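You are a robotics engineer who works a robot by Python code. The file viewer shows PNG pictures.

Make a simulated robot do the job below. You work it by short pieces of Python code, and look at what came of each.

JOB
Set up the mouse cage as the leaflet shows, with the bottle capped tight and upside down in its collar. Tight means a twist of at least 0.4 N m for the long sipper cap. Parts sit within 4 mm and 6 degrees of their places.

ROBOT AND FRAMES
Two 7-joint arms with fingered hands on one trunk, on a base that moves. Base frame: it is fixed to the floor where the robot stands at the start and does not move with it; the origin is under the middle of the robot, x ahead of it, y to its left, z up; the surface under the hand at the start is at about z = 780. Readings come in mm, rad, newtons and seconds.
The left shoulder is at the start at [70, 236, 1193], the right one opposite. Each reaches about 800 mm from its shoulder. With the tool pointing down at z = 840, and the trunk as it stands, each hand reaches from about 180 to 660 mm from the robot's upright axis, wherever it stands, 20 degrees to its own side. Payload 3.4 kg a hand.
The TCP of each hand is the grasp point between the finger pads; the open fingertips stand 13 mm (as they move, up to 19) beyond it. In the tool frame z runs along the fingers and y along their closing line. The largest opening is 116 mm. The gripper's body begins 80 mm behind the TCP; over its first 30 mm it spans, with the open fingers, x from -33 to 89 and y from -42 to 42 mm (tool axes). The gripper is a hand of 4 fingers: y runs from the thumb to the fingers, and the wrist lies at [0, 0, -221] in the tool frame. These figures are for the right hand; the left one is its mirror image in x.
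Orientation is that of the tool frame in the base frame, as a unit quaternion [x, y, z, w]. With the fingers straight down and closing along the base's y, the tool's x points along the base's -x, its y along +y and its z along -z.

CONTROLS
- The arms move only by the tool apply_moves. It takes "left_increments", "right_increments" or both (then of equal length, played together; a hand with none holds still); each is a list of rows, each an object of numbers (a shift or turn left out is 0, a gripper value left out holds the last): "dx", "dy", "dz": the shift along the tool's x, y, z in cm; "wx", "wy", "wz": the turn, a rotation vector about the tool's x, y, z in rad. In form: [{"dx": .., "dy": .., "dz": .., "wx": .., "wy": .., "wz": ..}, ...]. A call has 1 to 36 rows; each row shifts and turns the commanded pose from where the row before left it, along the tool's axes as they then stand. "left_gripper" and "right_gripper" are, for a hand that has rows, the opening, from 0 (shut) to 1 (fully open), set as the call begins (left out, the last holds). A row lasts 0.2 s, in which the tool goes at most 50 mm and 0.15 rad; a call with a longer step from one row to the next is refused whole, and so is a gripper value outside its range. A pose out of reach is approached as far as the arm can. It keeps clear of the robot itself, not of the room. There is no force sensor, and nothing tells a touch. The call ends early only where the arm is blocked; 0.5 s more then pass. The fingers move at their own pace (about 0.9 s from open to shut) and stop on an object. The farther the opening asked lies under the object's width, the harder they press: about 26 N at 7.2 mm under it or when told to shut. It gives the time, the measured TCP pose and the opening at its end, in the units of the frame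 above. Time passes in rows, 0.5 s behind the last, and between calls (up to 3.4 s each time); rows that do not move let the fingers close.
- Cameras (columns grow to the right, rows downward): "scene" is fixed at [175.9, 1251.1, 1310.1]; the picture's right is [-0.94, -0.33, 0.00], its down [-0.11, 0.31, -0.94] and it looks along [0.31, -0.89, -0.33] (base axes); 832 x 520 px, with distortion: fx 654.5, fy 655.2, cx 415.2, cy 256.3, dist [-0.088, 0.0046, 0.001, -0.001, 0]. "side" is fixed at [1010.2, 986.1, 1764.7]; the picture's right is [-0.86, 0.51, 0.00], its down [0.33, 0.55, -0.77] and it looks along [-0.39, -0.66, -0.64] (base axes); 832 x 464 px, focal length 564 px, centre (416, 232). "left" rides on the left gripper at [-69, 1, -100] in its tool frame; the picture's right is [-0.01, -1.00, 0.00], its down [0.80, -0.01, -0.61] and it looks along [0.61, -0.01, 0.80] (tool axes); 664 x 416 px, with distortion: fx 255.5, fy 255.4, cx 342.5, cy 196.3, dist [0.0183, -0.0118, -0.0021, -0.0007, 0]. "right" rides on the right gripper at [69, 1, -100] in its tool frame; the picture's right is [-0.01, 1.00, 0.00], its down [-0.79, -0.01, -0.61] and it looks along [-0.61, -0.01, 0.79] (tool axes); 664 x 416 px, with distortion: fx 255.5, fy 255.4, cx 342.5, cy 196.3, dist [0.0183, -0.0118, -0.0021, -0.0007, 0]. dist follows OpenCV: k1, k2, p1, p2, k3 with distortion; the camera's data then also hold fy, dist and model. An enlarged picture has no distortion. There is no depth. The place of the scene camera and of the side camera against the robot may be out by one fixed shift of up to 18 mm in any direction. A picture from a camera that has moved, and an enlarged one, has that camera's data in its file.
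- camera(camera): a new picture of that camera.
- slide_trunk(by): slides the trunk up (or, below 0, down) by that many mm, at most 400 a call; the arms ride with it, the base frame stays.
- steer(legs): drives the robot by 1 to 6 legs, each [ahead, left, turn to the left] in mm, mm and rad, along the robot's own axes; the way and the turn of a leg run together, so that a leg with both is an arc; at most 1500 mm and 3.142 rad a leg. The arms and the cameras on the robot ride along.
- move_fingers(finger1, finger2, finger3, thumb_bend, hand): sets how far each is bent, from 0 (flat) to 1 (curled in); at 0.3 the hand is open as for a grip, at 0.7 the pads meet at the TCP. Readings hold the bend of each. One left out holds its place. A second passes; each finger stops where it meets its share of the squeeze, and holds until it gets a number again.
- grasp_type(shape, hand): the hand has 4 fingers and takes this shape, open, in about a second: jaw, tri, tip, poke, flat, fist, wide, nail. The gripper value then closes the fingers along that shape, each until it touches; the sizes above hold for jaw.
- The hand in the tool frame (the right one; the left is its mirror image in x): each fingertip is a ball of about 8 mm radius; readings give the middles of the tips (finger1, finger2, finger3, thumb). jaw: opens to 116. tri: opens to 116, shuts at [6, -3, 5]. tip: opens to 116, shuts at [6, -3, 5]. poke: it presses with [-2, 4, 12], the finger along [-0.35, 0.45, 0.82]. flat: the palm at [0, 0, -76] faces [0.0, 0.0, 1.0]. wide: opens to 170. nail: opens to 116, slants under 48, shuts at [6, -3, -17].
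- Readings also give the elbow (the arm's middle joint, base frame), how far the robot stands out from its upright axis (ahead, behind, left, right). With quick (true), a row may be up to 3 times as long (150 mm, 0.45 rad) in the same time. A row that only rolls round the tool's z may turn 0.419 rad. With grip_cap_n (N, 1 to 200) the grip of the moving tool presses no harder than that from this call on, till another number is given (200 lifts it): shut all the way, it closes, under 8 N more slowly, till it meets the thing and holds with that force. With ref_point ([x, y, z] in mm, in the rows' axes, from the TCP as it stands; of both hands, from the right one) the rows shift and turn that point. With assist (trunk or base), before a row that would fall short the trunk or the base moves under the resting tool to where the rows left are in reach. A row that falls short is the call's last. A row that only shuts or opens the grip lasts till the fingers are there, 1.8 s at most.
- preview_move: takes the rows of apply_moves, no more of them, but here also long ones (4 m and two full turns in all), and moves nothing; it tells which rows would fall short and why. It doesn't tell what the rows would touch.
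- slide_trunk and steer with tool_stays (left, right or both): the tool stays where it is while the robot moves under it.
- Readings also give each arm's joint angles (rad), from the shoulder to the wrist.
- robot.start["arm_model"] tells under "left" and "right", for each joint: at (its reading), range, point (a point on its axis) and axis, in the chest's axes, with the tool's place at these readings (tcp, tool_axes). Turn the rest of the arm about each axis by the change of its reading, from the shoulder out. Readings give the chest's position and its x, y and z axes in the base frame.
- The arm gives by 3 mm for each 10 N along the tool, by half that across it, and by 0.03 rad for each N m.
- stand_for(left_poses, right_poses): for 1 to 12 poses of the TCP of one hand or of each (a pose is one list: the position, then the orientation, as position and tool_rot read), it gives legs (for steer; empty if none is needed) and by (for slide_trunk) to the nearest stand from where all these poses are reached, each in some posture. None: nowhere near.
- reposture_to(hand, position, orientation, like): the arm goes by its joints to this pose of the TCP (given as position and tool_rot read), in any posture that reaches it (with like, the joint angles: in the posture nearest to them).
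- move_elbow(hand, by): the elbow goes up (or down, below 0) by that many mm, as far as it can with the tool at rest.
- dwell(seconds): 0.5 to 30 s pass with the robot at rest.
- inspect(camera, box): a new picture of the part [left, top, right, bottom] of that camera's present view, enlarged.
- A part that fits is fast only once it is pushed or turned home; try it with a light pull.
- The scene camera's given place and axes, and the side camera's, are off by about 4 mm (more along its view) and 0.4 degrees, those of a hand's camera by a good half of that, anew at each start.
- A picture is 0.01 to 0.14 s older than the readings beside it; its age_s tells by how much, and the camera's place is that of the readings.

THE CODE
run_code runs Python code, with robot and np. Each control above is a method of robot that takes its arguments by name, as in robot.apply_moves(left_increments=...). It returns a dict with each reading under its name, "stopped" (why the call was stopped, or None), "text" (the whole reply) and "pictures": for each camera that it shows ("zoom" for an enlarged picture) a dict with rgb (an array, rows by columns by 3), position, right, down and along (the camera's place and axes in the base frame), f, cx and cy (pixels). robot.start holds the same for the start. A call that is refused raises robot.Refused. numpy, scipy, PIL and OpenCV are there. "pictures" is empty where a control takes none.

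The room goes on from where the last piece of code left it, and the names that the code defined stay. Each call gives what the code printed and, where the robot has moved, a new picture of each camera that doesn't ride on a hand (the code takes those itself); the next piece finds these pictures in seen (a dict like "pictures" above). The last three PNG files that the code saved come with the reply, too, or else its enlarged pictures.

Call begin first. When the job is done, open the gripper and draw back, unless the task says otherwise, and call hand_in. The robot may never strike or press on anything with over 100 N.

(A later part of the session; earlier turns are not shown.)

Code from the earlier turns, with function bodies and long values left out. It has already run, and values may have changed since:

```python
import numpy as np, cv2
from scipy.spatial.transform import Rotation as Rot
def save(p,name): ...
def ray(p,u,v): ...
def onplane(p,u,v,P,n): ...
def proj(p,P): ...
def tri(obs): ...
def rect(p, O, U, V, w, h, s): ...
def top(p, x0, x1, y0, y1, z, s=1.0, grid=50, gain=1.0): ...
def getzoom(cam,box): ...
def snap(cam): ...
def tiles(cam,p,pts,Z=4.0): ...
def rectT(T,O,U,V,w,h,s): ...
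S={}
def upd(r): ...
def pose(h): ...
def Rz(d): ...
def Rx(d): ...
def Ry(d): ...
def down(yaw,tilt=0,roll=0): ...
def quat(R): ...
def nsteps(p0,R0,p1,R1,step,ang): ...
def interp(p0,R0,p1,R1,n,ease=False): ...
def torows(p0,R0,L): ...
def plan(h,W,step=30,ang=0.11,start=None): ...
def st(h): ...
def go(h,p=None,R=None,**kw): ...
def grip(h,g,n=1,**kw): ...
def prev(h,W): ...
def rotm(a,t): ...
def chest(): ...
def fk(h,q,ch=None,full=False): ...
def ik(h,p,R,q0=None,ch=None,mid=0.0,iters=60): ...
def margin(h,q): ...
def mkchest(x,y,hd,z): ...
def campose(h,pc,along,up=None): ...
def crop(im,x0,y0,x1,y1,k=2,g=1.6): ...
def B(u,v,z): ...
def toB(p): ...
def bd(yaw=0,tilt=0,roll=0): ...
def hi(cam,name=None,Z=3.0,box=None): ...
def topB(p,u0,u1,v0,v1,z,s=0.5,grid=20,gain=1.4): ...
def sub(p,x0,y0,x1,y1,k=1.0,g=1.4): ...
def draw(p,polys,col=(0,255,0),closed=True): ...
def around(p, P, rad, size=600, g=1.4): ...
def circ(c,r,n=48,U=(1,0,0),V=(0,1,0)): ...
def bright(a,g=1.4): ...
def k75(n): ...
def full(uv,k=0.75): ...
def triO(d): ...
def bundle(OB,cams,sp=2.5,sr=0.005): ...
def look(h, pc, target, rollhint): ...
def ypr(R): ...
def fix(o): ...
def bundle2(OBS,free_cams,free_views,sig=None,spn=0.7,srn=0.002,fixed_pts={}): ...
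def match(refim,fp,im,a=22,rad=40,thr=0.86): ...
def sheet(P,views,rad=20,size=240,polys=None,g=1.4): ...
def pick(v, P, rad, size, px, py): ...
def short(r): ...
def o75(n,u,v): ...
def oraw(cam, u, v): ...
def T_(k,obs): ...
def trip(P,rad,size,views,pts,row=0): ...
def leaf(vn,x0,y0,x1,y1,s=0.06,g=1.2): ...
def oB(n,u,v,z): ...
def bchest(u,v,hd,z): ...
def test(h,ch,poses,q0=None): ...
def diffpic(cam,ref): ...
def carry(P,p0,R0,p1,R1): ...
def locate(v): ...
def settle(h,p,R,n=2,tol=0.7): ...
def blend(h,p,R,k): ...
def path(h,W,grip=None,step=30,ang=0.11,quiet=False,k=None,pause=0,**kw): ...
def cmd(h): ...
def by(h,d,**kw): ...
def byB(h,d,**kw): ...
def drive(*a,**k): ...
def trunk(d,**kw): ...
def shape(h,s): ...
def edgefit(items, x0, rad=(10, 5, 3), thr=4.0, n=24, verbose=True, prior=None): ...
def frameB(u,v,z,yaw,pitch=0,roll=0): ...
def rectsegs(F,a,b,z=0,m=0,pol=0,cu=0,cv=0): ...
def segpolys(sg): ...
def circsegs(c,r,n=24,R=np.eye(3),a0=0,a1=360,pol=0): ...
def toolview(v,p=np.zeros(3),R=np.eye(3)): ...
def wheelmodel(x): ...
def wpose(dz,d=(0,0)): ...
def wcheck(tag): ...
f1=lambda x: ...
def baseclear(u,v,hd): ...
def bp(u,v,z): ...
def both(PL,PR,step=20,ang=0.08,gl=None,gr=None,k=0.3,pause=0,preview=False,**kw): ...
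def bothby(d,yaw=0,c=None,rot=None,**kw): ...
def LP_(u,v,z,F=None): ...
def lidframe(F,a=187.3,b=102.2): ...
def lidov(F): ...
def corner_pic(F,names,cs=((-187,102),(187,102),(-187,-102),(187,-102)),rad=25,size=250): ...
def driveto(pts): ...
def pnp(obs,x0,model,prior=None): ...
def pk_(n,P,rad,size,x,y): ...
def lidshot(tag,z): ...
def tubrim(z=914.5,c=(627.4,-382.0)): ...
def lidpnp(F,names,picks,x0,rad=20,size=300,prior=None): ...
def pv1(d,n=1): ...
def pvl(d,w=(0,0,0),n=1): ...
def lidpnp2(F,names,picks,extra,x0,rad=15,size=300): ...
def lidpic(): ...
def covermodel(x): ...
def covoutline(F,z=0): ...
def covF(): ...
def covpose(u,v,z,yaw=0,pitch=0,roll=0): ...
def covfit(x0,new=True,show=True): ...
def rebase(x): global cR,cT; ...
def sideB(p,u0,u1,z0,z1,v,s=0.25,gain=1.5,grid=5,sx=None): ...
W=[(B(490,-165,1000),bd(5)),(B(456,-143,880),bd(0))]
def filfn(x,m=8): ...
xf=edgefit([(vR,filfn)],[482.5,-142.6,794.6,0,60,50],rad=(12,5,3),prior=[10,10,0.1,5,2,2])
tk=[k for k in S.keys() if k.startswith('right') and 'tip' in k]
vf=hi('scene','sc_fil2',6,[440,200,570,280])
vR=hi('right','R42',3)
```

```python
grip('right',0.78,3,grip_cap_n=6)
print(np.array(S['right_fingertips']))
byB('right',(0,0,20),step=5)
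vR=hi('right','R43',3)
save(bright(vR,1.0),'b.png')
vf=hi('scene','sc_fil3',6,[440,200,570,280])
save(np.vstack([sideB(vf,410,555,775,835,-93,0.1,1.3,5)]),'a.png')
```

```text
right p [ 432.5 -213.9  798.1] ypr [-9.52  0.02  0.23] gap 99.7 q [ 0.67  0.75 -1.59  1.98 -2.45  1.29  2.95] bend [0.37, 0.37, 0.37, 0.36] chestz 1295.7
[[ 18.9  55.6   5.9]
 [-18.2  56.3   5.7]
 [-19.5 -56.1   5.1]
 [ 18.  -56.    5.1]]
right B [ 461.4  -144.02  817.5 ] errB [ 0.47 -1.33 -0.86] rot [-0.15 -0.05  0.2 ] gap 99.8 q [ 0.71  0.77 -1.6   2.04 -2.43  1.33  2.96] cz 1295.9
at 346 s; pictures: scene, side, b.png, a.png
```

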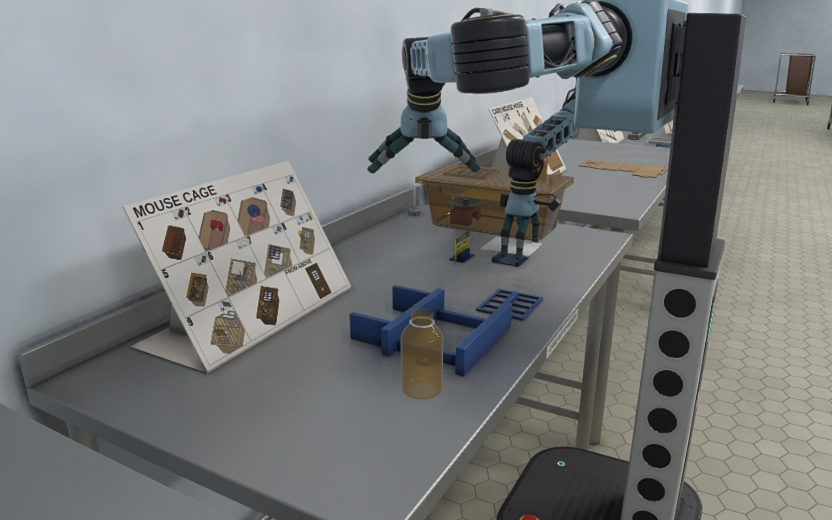

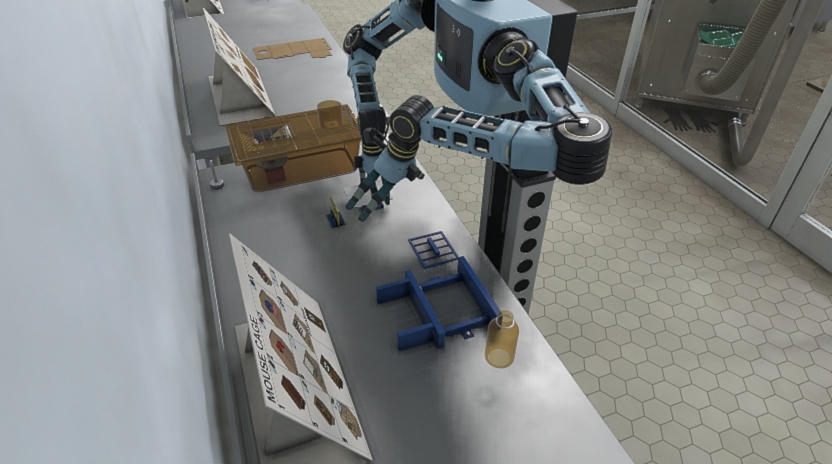

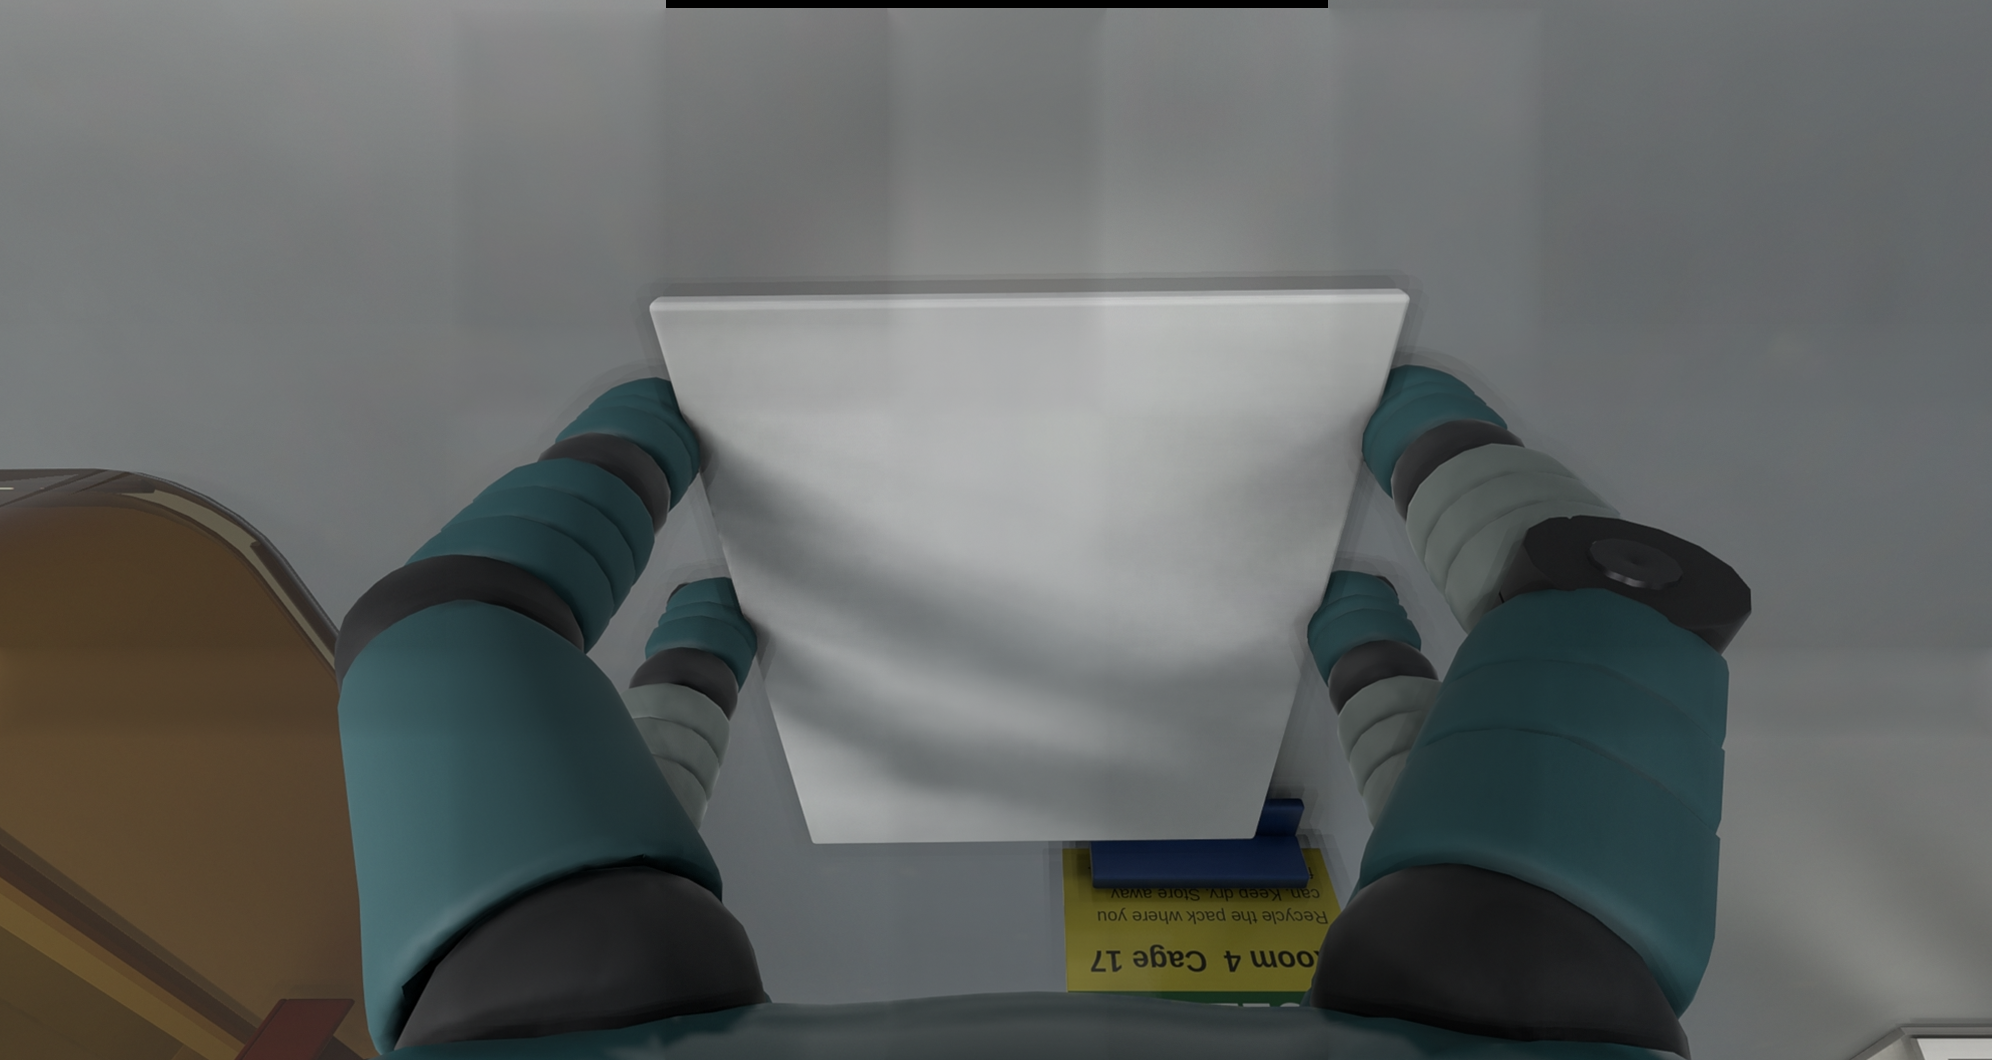

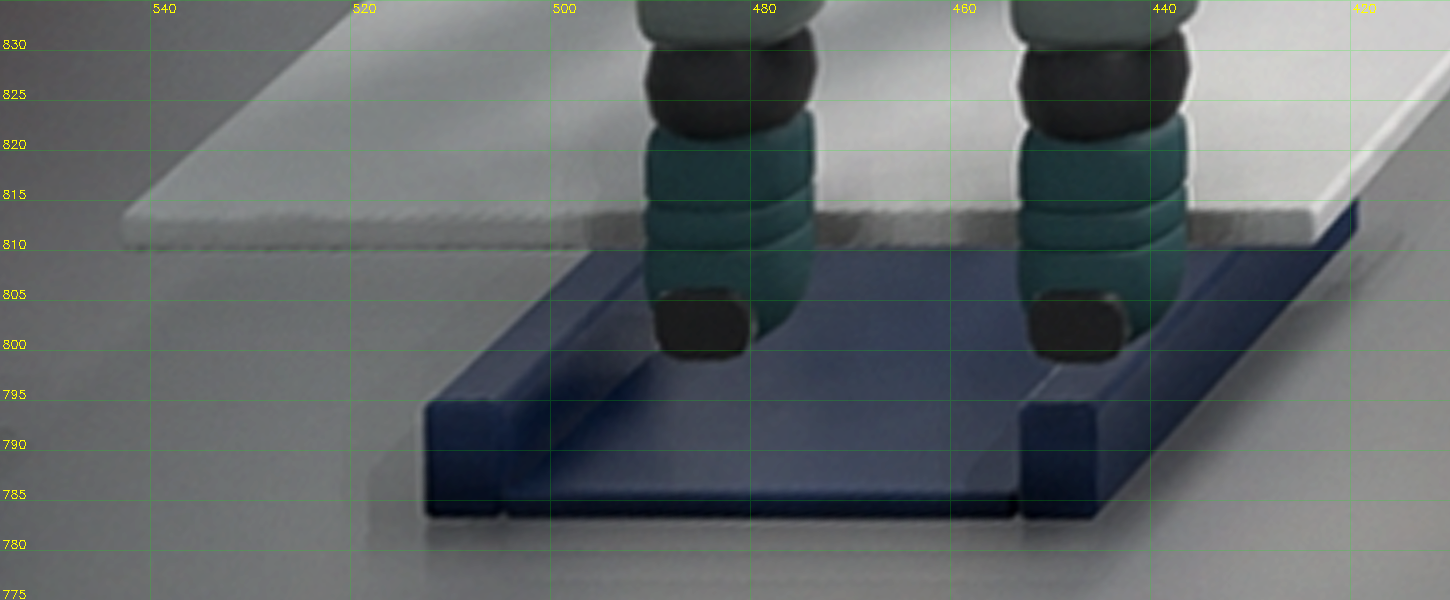

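```python
def filT(x,m=6):
    R=Rot.from_euler('ZYX',x[3:6],degrees=True).as_matrix();p=np.array(x[:3]);f=lambda a,b,z=0:p+R@np.array([a,b,z])
    return [(f(-60,-50+m),f(-60,50-m),0),(f(60,-50+m,3),f(60,50-m,3),0),(f(-57,50),f(-12,50),0),(f(-57,-50),f(-12,-50),0),(f(52,50),f(59,50),0),(f(52,-50),f(59,-50),0),(f(14,50),f(26,50),0),(f(14,-50),f(26,-50),0)]
def filfit(v,x0):
    tv=toolview(v);x=edgefit([(tv,filT)],x0,rad=(12,5,3),prior=[5,5,3,3,3,0.5]);return x,tv
xft,tv=filfit(vR,[-22,0,3.6,0,0,0])
save(draw(sub(tv,550,200,1500,950,1.3,1.0),segpolys(filT(xft,0))),'a.png')
W=[(B(475,-143,900),bd(0)),(B(520,-150,975),bd(0)),(B(620,-180,985),bd(0)),(B(640,-382,990),bd(0))]
prev('right',W)
```

```text
fit [-21.68  -0.29   3.68   0.18   0.35   0.36] n [183] med 0.035201462284817776
every row is in reach
right fingertips at the last pose, as now bent (base frame): [[561.0, -419.0, 985.0], [599.0, -425.0, 985.0], [580.0, -537.0, 986.0], [544.0, -530.0, 986.0]]
at 346 s; pictures: scene, side, a.png
```

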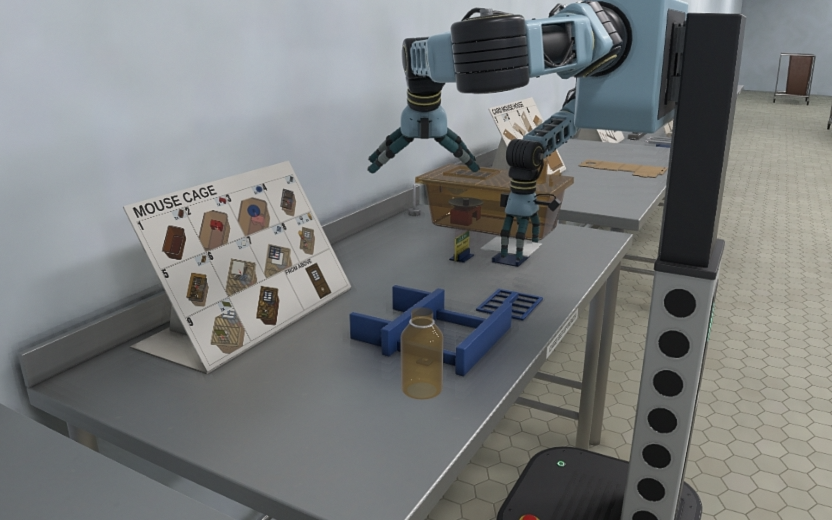

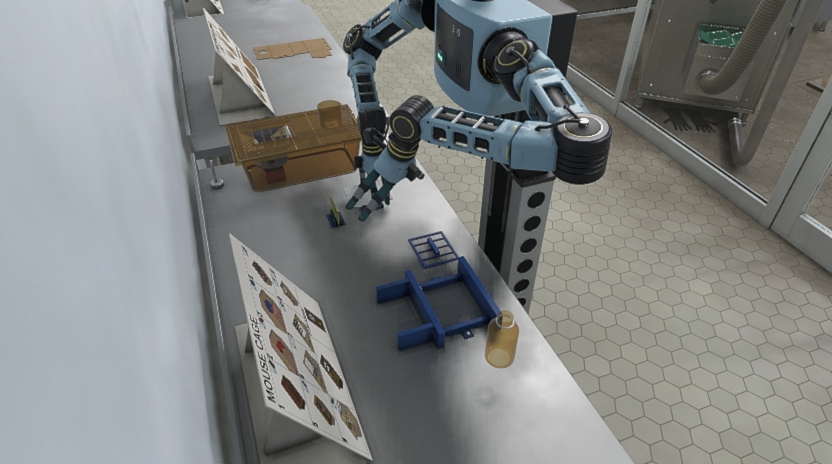

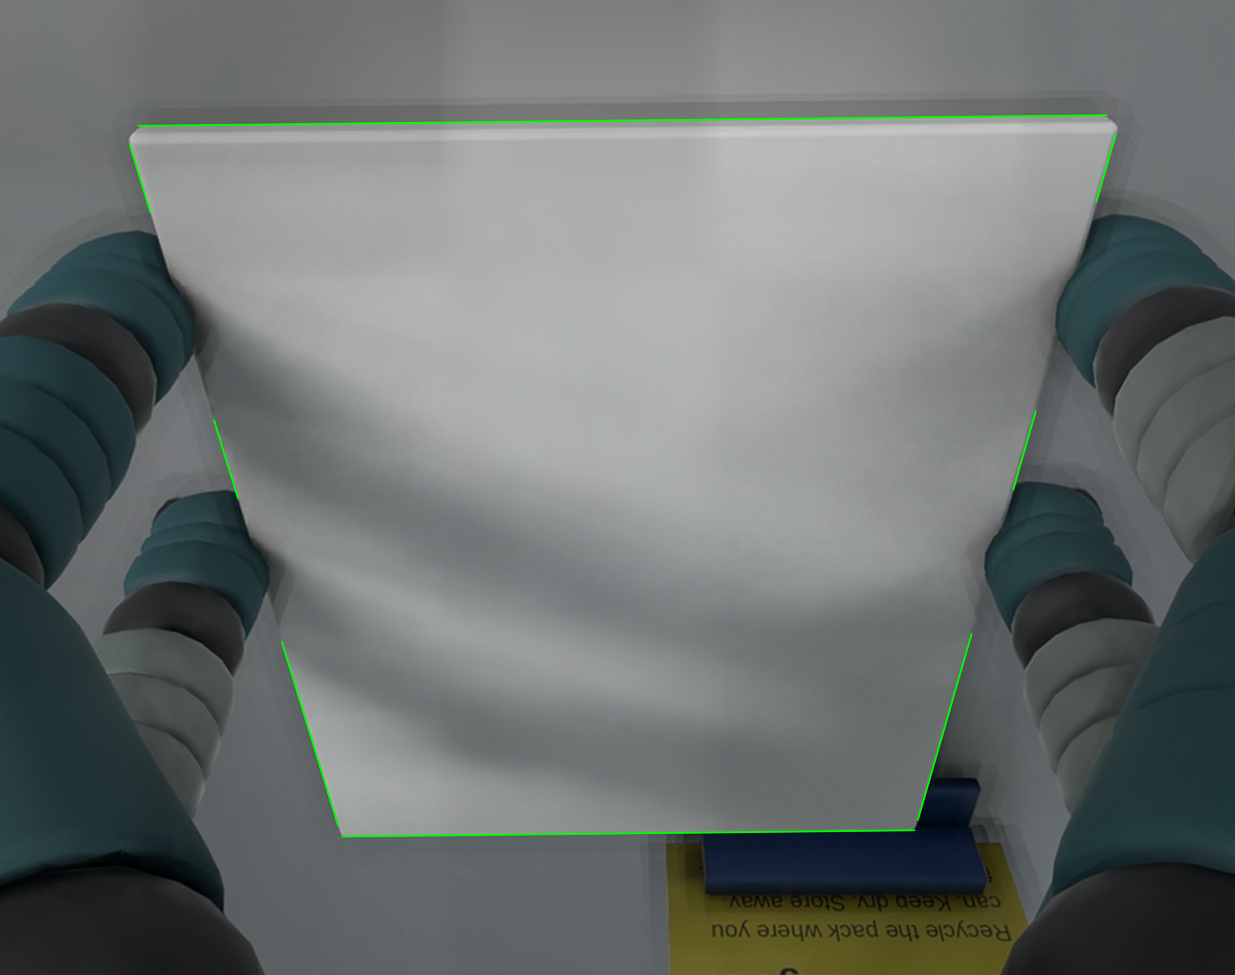

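```python
def filpose(u,v,z,yaw=0,tilt=0,roll=0):
    Rf=Rot.from_euler('ZYX',xft[3:6],degrees=True).as_matrix();e=xft[:3]+Rf@np.array([-60,0,3.])
    R=bd(yaw,tilt,roll)@Rf.T; return B(u,v,z)-R@e,R
P=filpose(745,-382,945,0,13);print(toB(P[0]),toB(P[1][:,2]))
W=[(B(475,-143,900),bd(0)),(B(520,-150,975),bd(0)),(B(620,-180,985),bd(0)),(B(650,-382,990),bd(0,5)),P]
path('right',W,step=25,ang=0.06)
vR=hi('right','R44',3)
xft,tv=filfit(vR,xft)
def recpolys(c=(696.4,-381.8),yaw=0):
    F=frameB(c[0],c[1],931,yaw)
    return segpolys(rectsegs(F,64,54))+segpolys(rectsegs(F,61.3,51.2))
save(draw(sub(vR,400,200,1700,1000,1.3,1.3),recpolys()),'a.png')
vs=hi('scene','sc_f4',6,[405,120,590,220])
save(draw(around(vs,B(696,-382,935),100,1200,1.4),recpolys())['rgb'][300:800],'b.png')
```

```text
[ 666.86 -381.8   969.76] [-0.22  0.01 -0.98]
right B [ 666.49 -383.33  969.2 ] errB [-0.37 -1.53 -0.56] rot [-0.23 -0.08 -0.07] gap 101.1 q [ 1.13  0.93 -1.24  1.3  -1.74  1.67  1.91] cz 1295.8
fit [-21.76   0.21   3.73   0.21   0.06  -0.06] n [192] med 0.0188066826069933
at 352 s; pictures: scene, side, a.png, b.png
```

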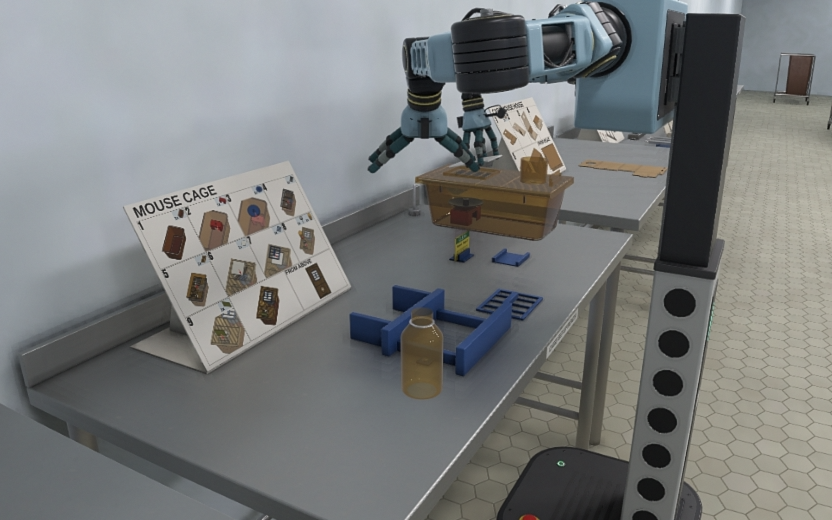

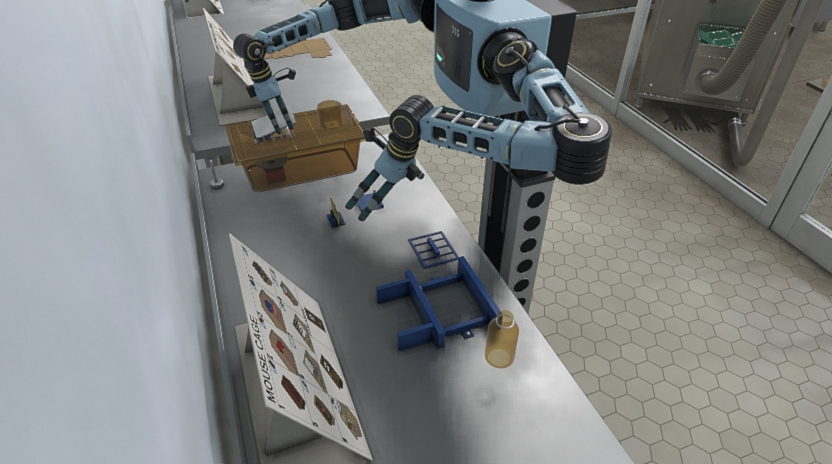

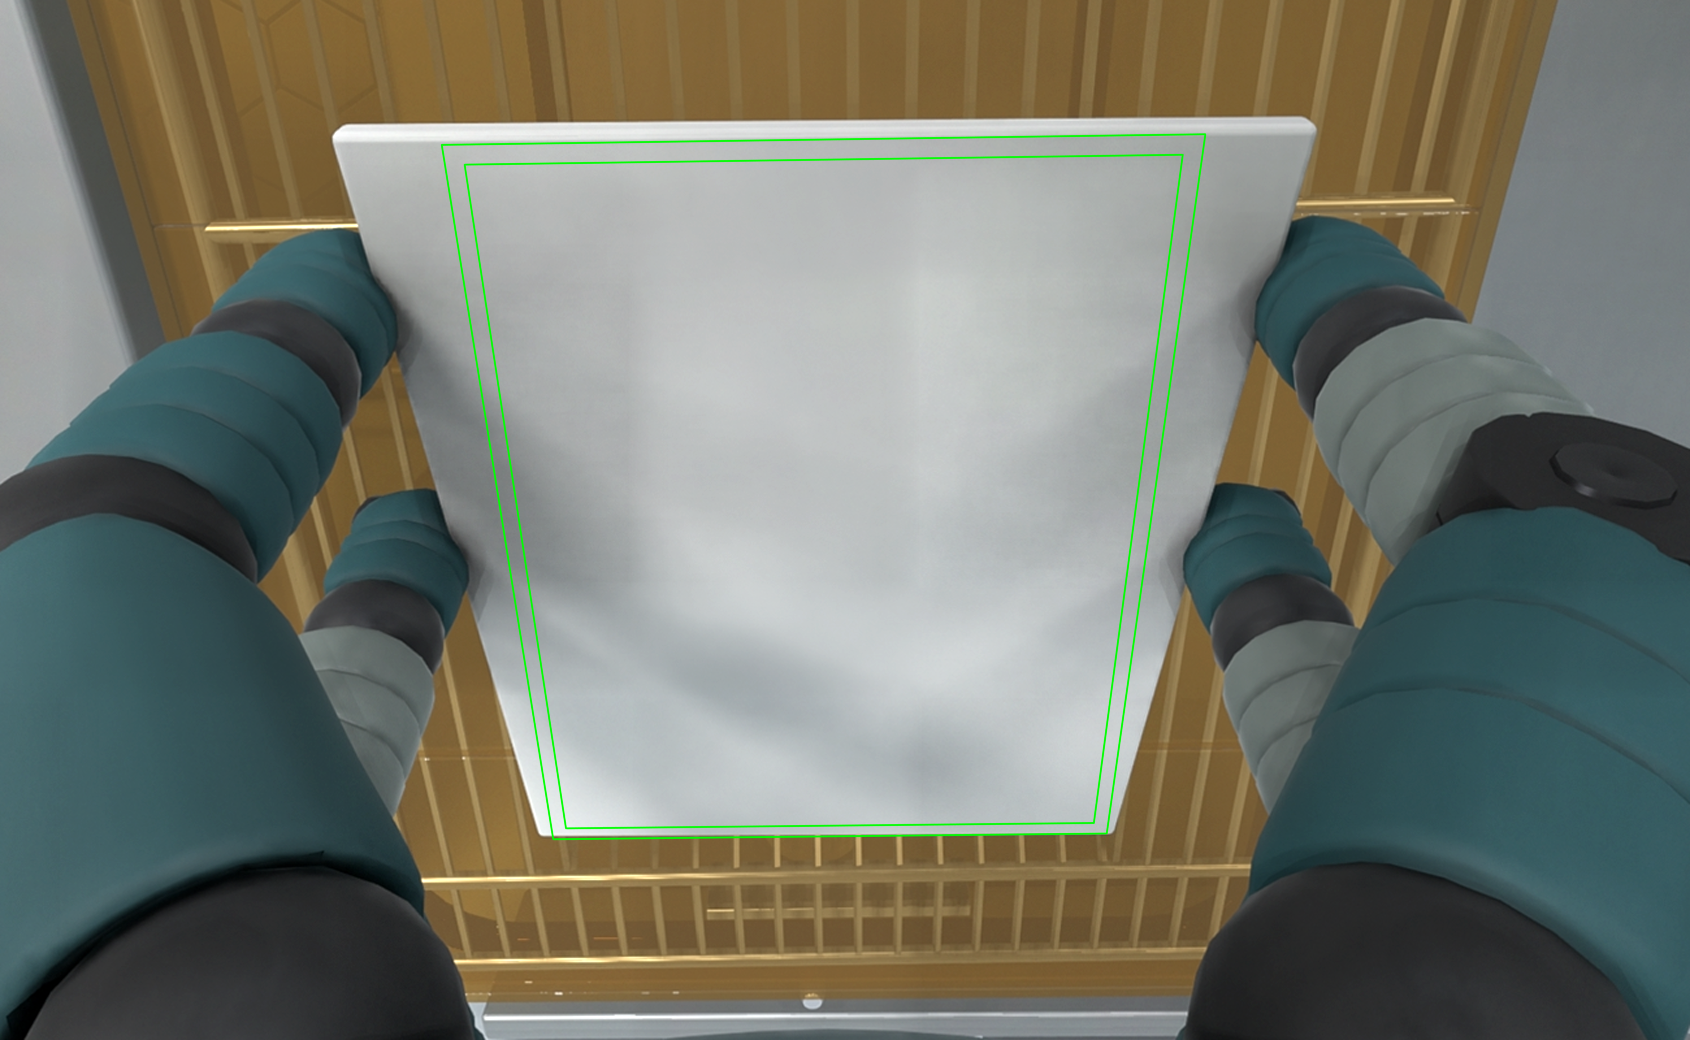

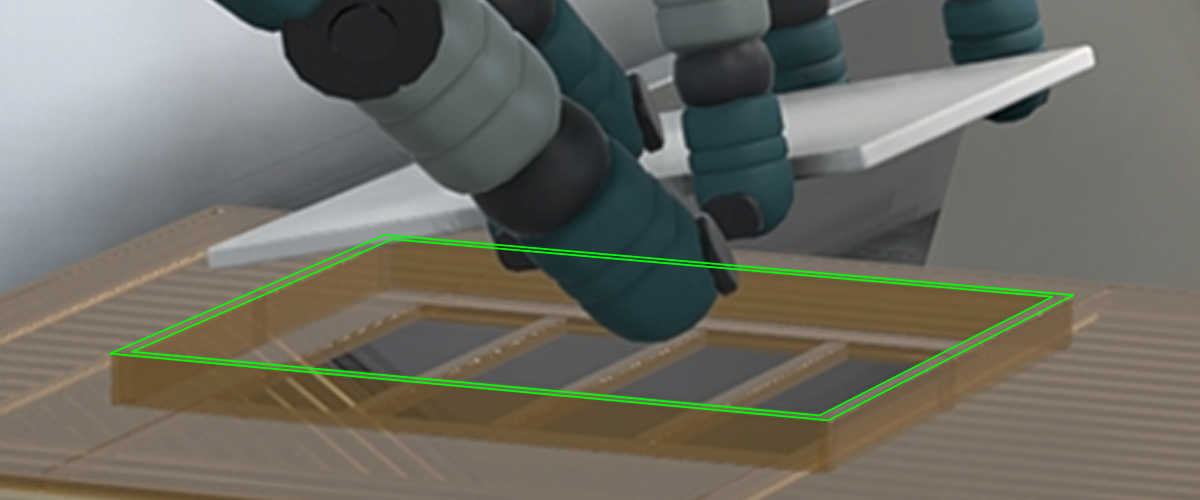

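```python
save(topB(vR,560,830,-510,-254,921.5,0.2,10,1.3),'a.png')
W=[(B(620,20,1060),bd(-85,-45)),(B(690,-170,1020),bd(-90,-65))]
prev('left',W)
```

```text
every row is in reach
left fingertips at the last pose, as now bent (base frame): [[749.0, -289.0, 1042.0], [751.0, -272.0, 1008.0], [565.0, -243.0, 1007.0], [566.0, -262.0, 1040.0]]
at 352 s; pictures: scene, side, a.png
```

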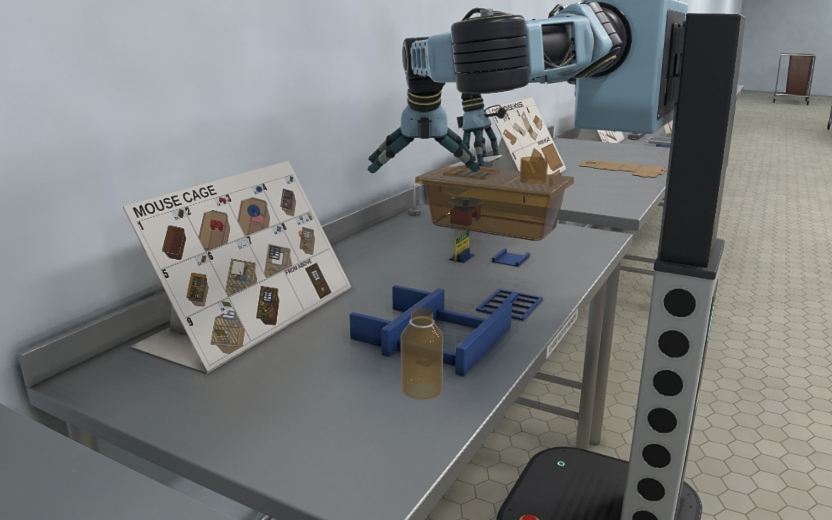

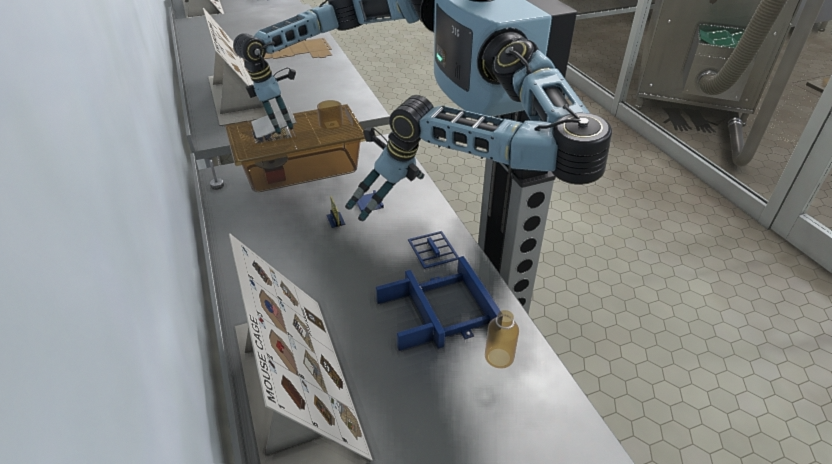

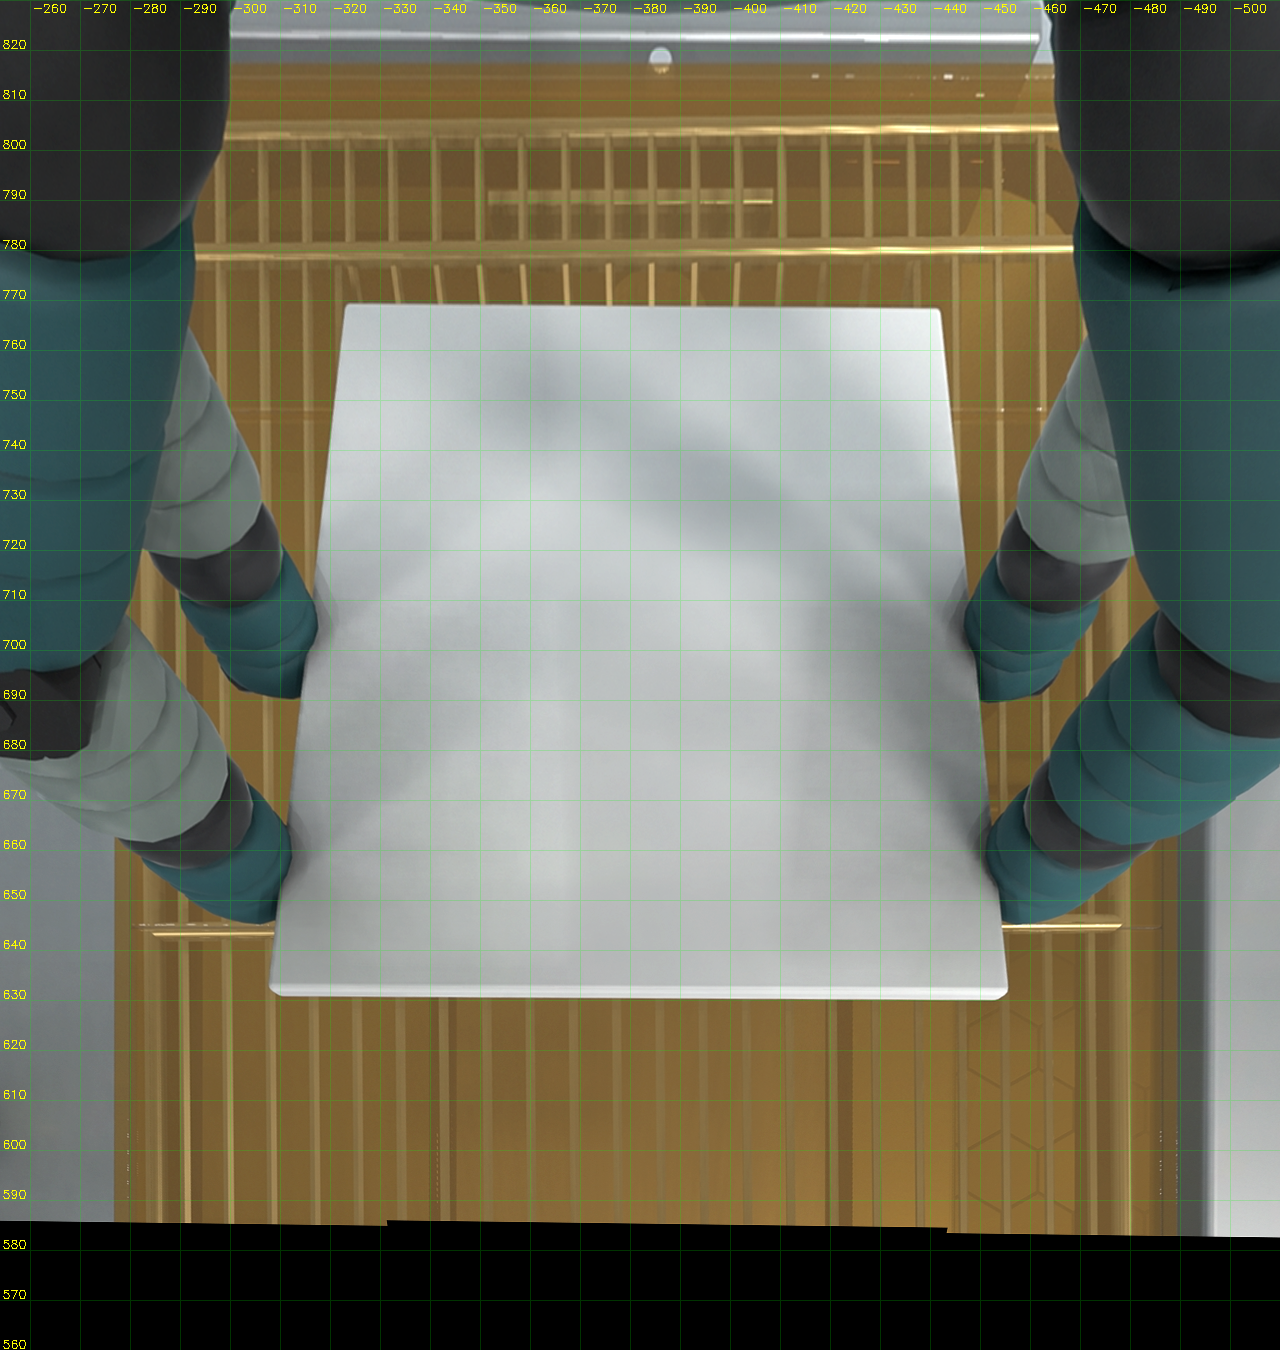

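```python
path('left',W,step=38,ang=0.115)
def covR(x):
    p,R=frameB(x[0],x[1],x[2],x[3]);f=lambda a,b:p+R@np.array([a,b,0]);hw=106.6
    return [(f(-38,hw),f(28,hw),0),(f(-38,-hw),f(28,-hw),0),(f(191.5,-75),f(191.5,75),0)]
def filrel():
    global xft,vR
    vR=hi('right','Rtmp',3);xft,tv=filfit(vR,xft)
    xc=edgefit([(vR,covR)],[626.2,-382.7,921.5,0],rad=(12,5,3),prior=[3,3,1.5,1])
    pc,Rc=frameB(*xc);p,R=vR['tcp']
    Rf=Rot.from_euler('ZYX',xft[3:6],degrees=True).as_matrix()
    o=[]
    for a,b in((-60,50),(-60,-50),(60,50),(60,-50)):
        o.append(Rc.T@(p+R@(xft[:3]+Rf@np.array([a,b,3.]))-pc)-np.array([70,0,0]))
    o=np.array(o);print('corners (recess frame) far L,R near L,R\n',o,'\nfar mid',o[:2].mean(0),'near mid',o[2:].mean(0))
    return o,xc
o,xc=filrel()
save(draw(sub(vR,200,0,1800,1060,1.0,1.3),segpolys(covR(xc))),'a.png')
vL=hi('left','L21',3)
save(draw(around(vL,B(696,-382,935),110,1200,1.3),recpolys())['rgb'][200:1000],'b.png')
```

```text
left B [ 691.44 -170.56 1018.3 ] errB [ 1.44 -0.56 -1.7 ] rot [-0.04  0.1  -0.15] gap 166.9 q [ 0.84  0.14 -1.01  1.16 -1.42  0.89 -2.71] cz 1298.5
fit [-21.76   0.11   3.72   0.18  -0.05  -0.06] n [192] med 0.008014862174872156
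fit [ 631.37 -382.8   921.47   -0.05] n [72] med 0.19761199564499818
corners (recess frame) far L,R near L,R
 [[ 43.37  48.68  24.04]
 [ 43.16 -51.32  23.52]
 [-73.82  48.79  49.83]
 [-74.04 -51.2   49.3 ]] 
far mid [43.27 -1.32 23.78] near mid [-73.93  -1.21  49.57]
at 355 s; pictures: scene, side, a.png, b.png
```

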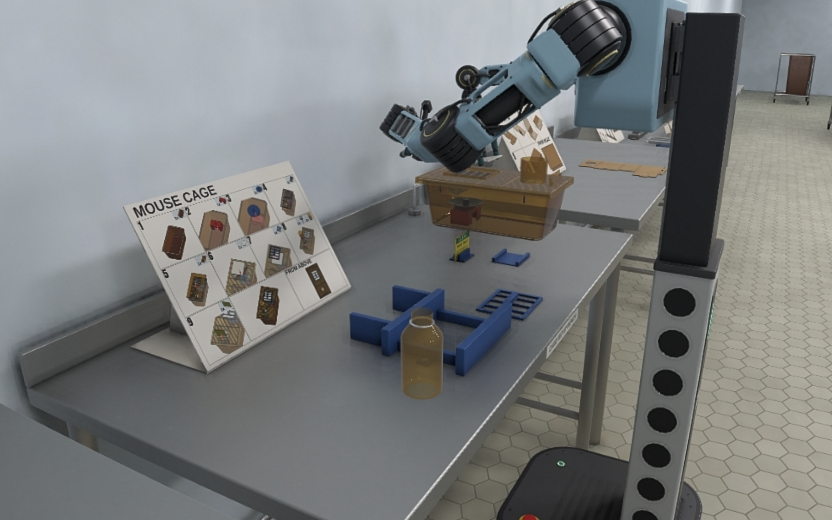

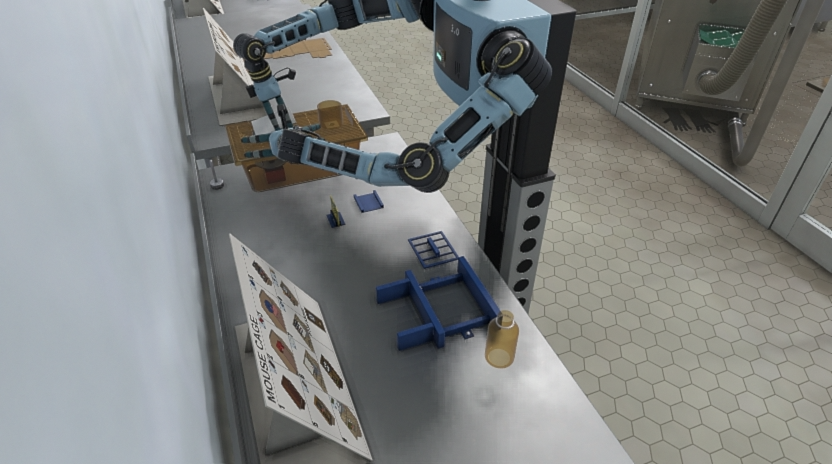

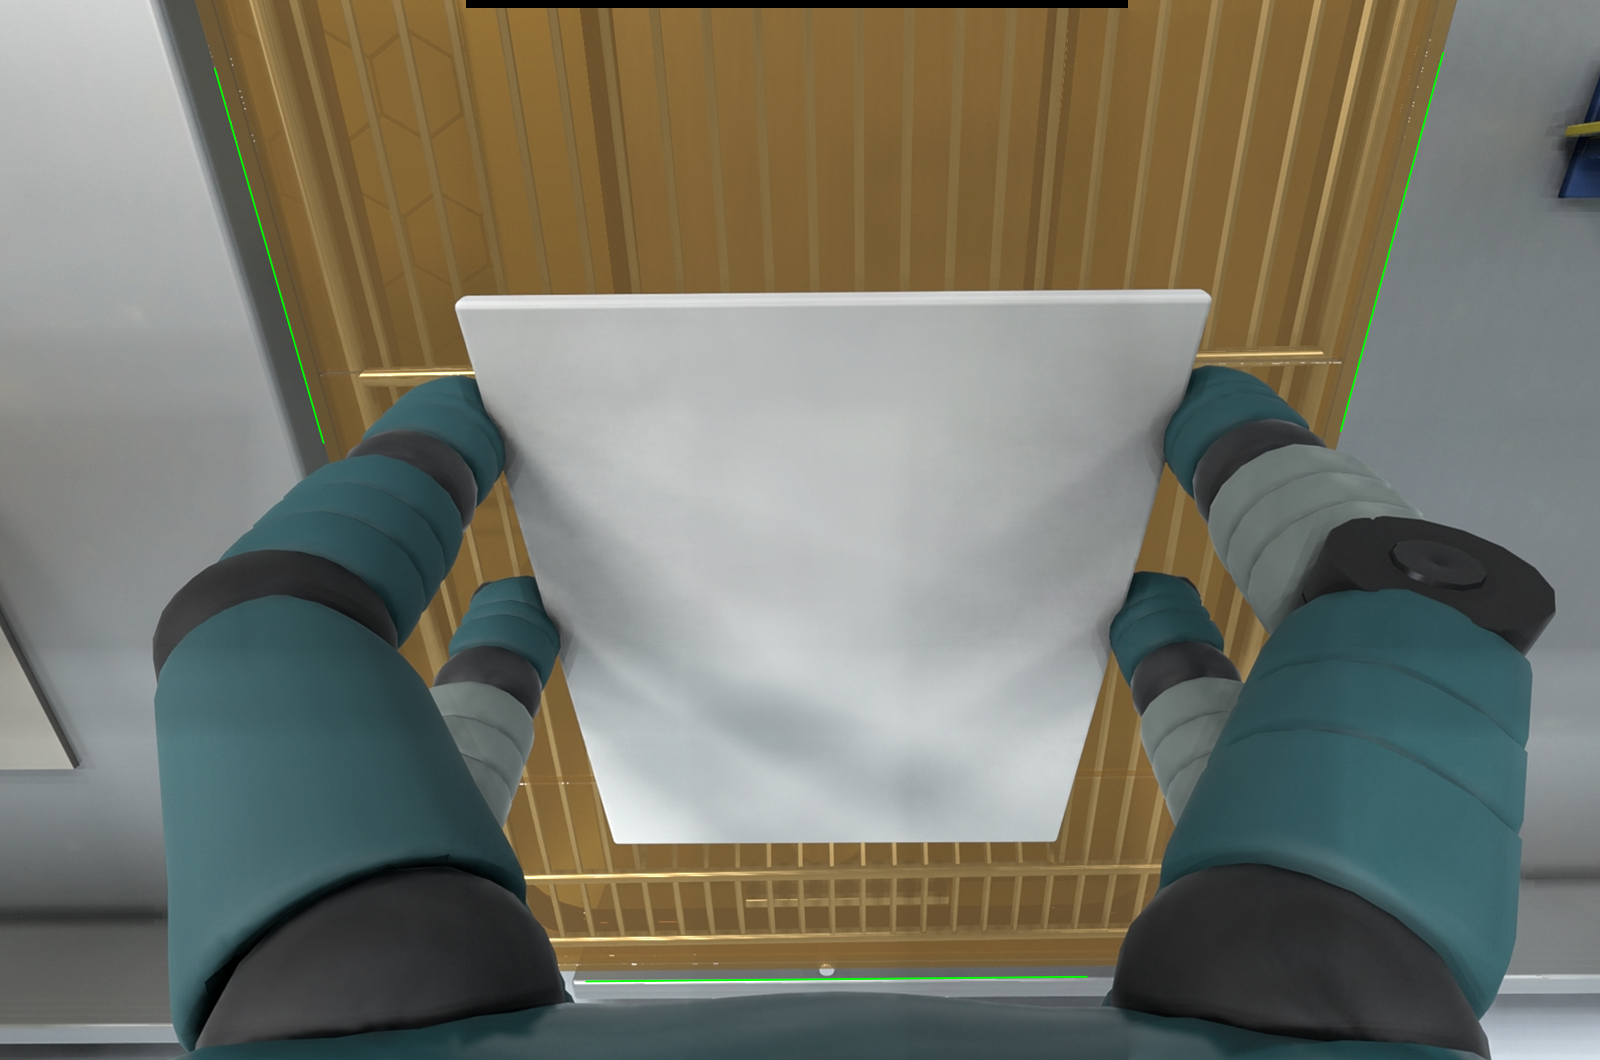

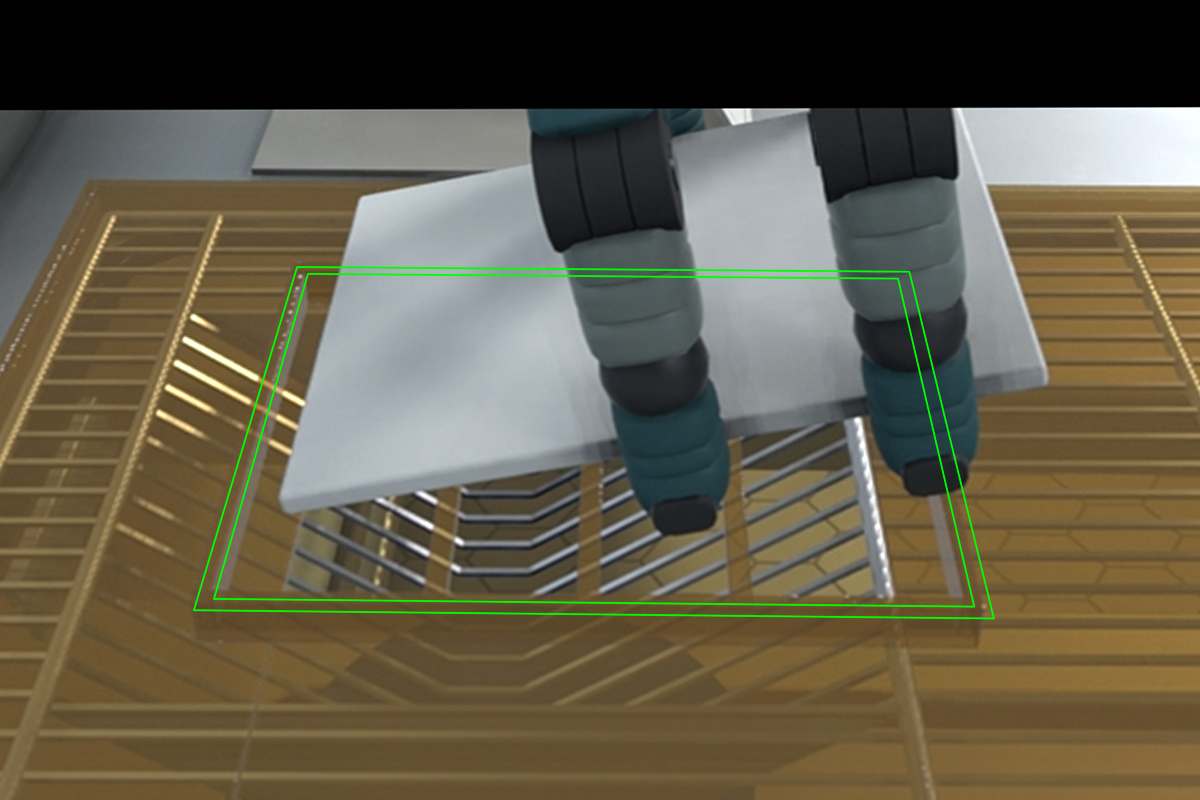

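```python
def covR(x):
    p,R=frameB(x[0],x[1],x[2],x[3]);f=lambda a,b:p+R@np.array([a,b,0]);hw=106.6
    return [(f(-22,hw),f(35,hw),0),(f(-22,-hw),f(35,-hw),0)]
byB('right',(9.5,1.2,-12),step=4,k=0)
o,xc=filrel()
vL=hi('left','L22',3)
save(around(vL,B(696,-382,930),95,1400,1.4)['rgb'][300:1100],'b.png')
save(sub(vR,700,700,1400,960,2.5,1.3),'a.png')
```

```text
right B [ 675.92 -382.14  958.7 ] errB [-0.26 -0.77  1.22] rot [ 0.01 -0.15 -0.05] gap 101.4 q [ 1.12  0.89 -1.25  1.23 -1.75  1.65  1.89] cz 1298.5
fit [-21.77   0.12   3.73   0.19  -0.06  -0.03] n [192] med 0.13483281539437023
fit [ 626.2  -383.26  921.77   -0.06] n [41] med 0.030087842995384945
corners (recess frame) far L,R near L,R
 [[ 58.23  51.32  13.02]
 [ 58.02 -48.68  12.54]
 [-58.97  51.44  38.8 ]
 [-59.17 -48.56  38.32]] 
far mid [58.13  1.32 12.78] near mid [-59.07   1.44  38.56]
at 357 s; pictures: scene, side, b.png, a.png
```

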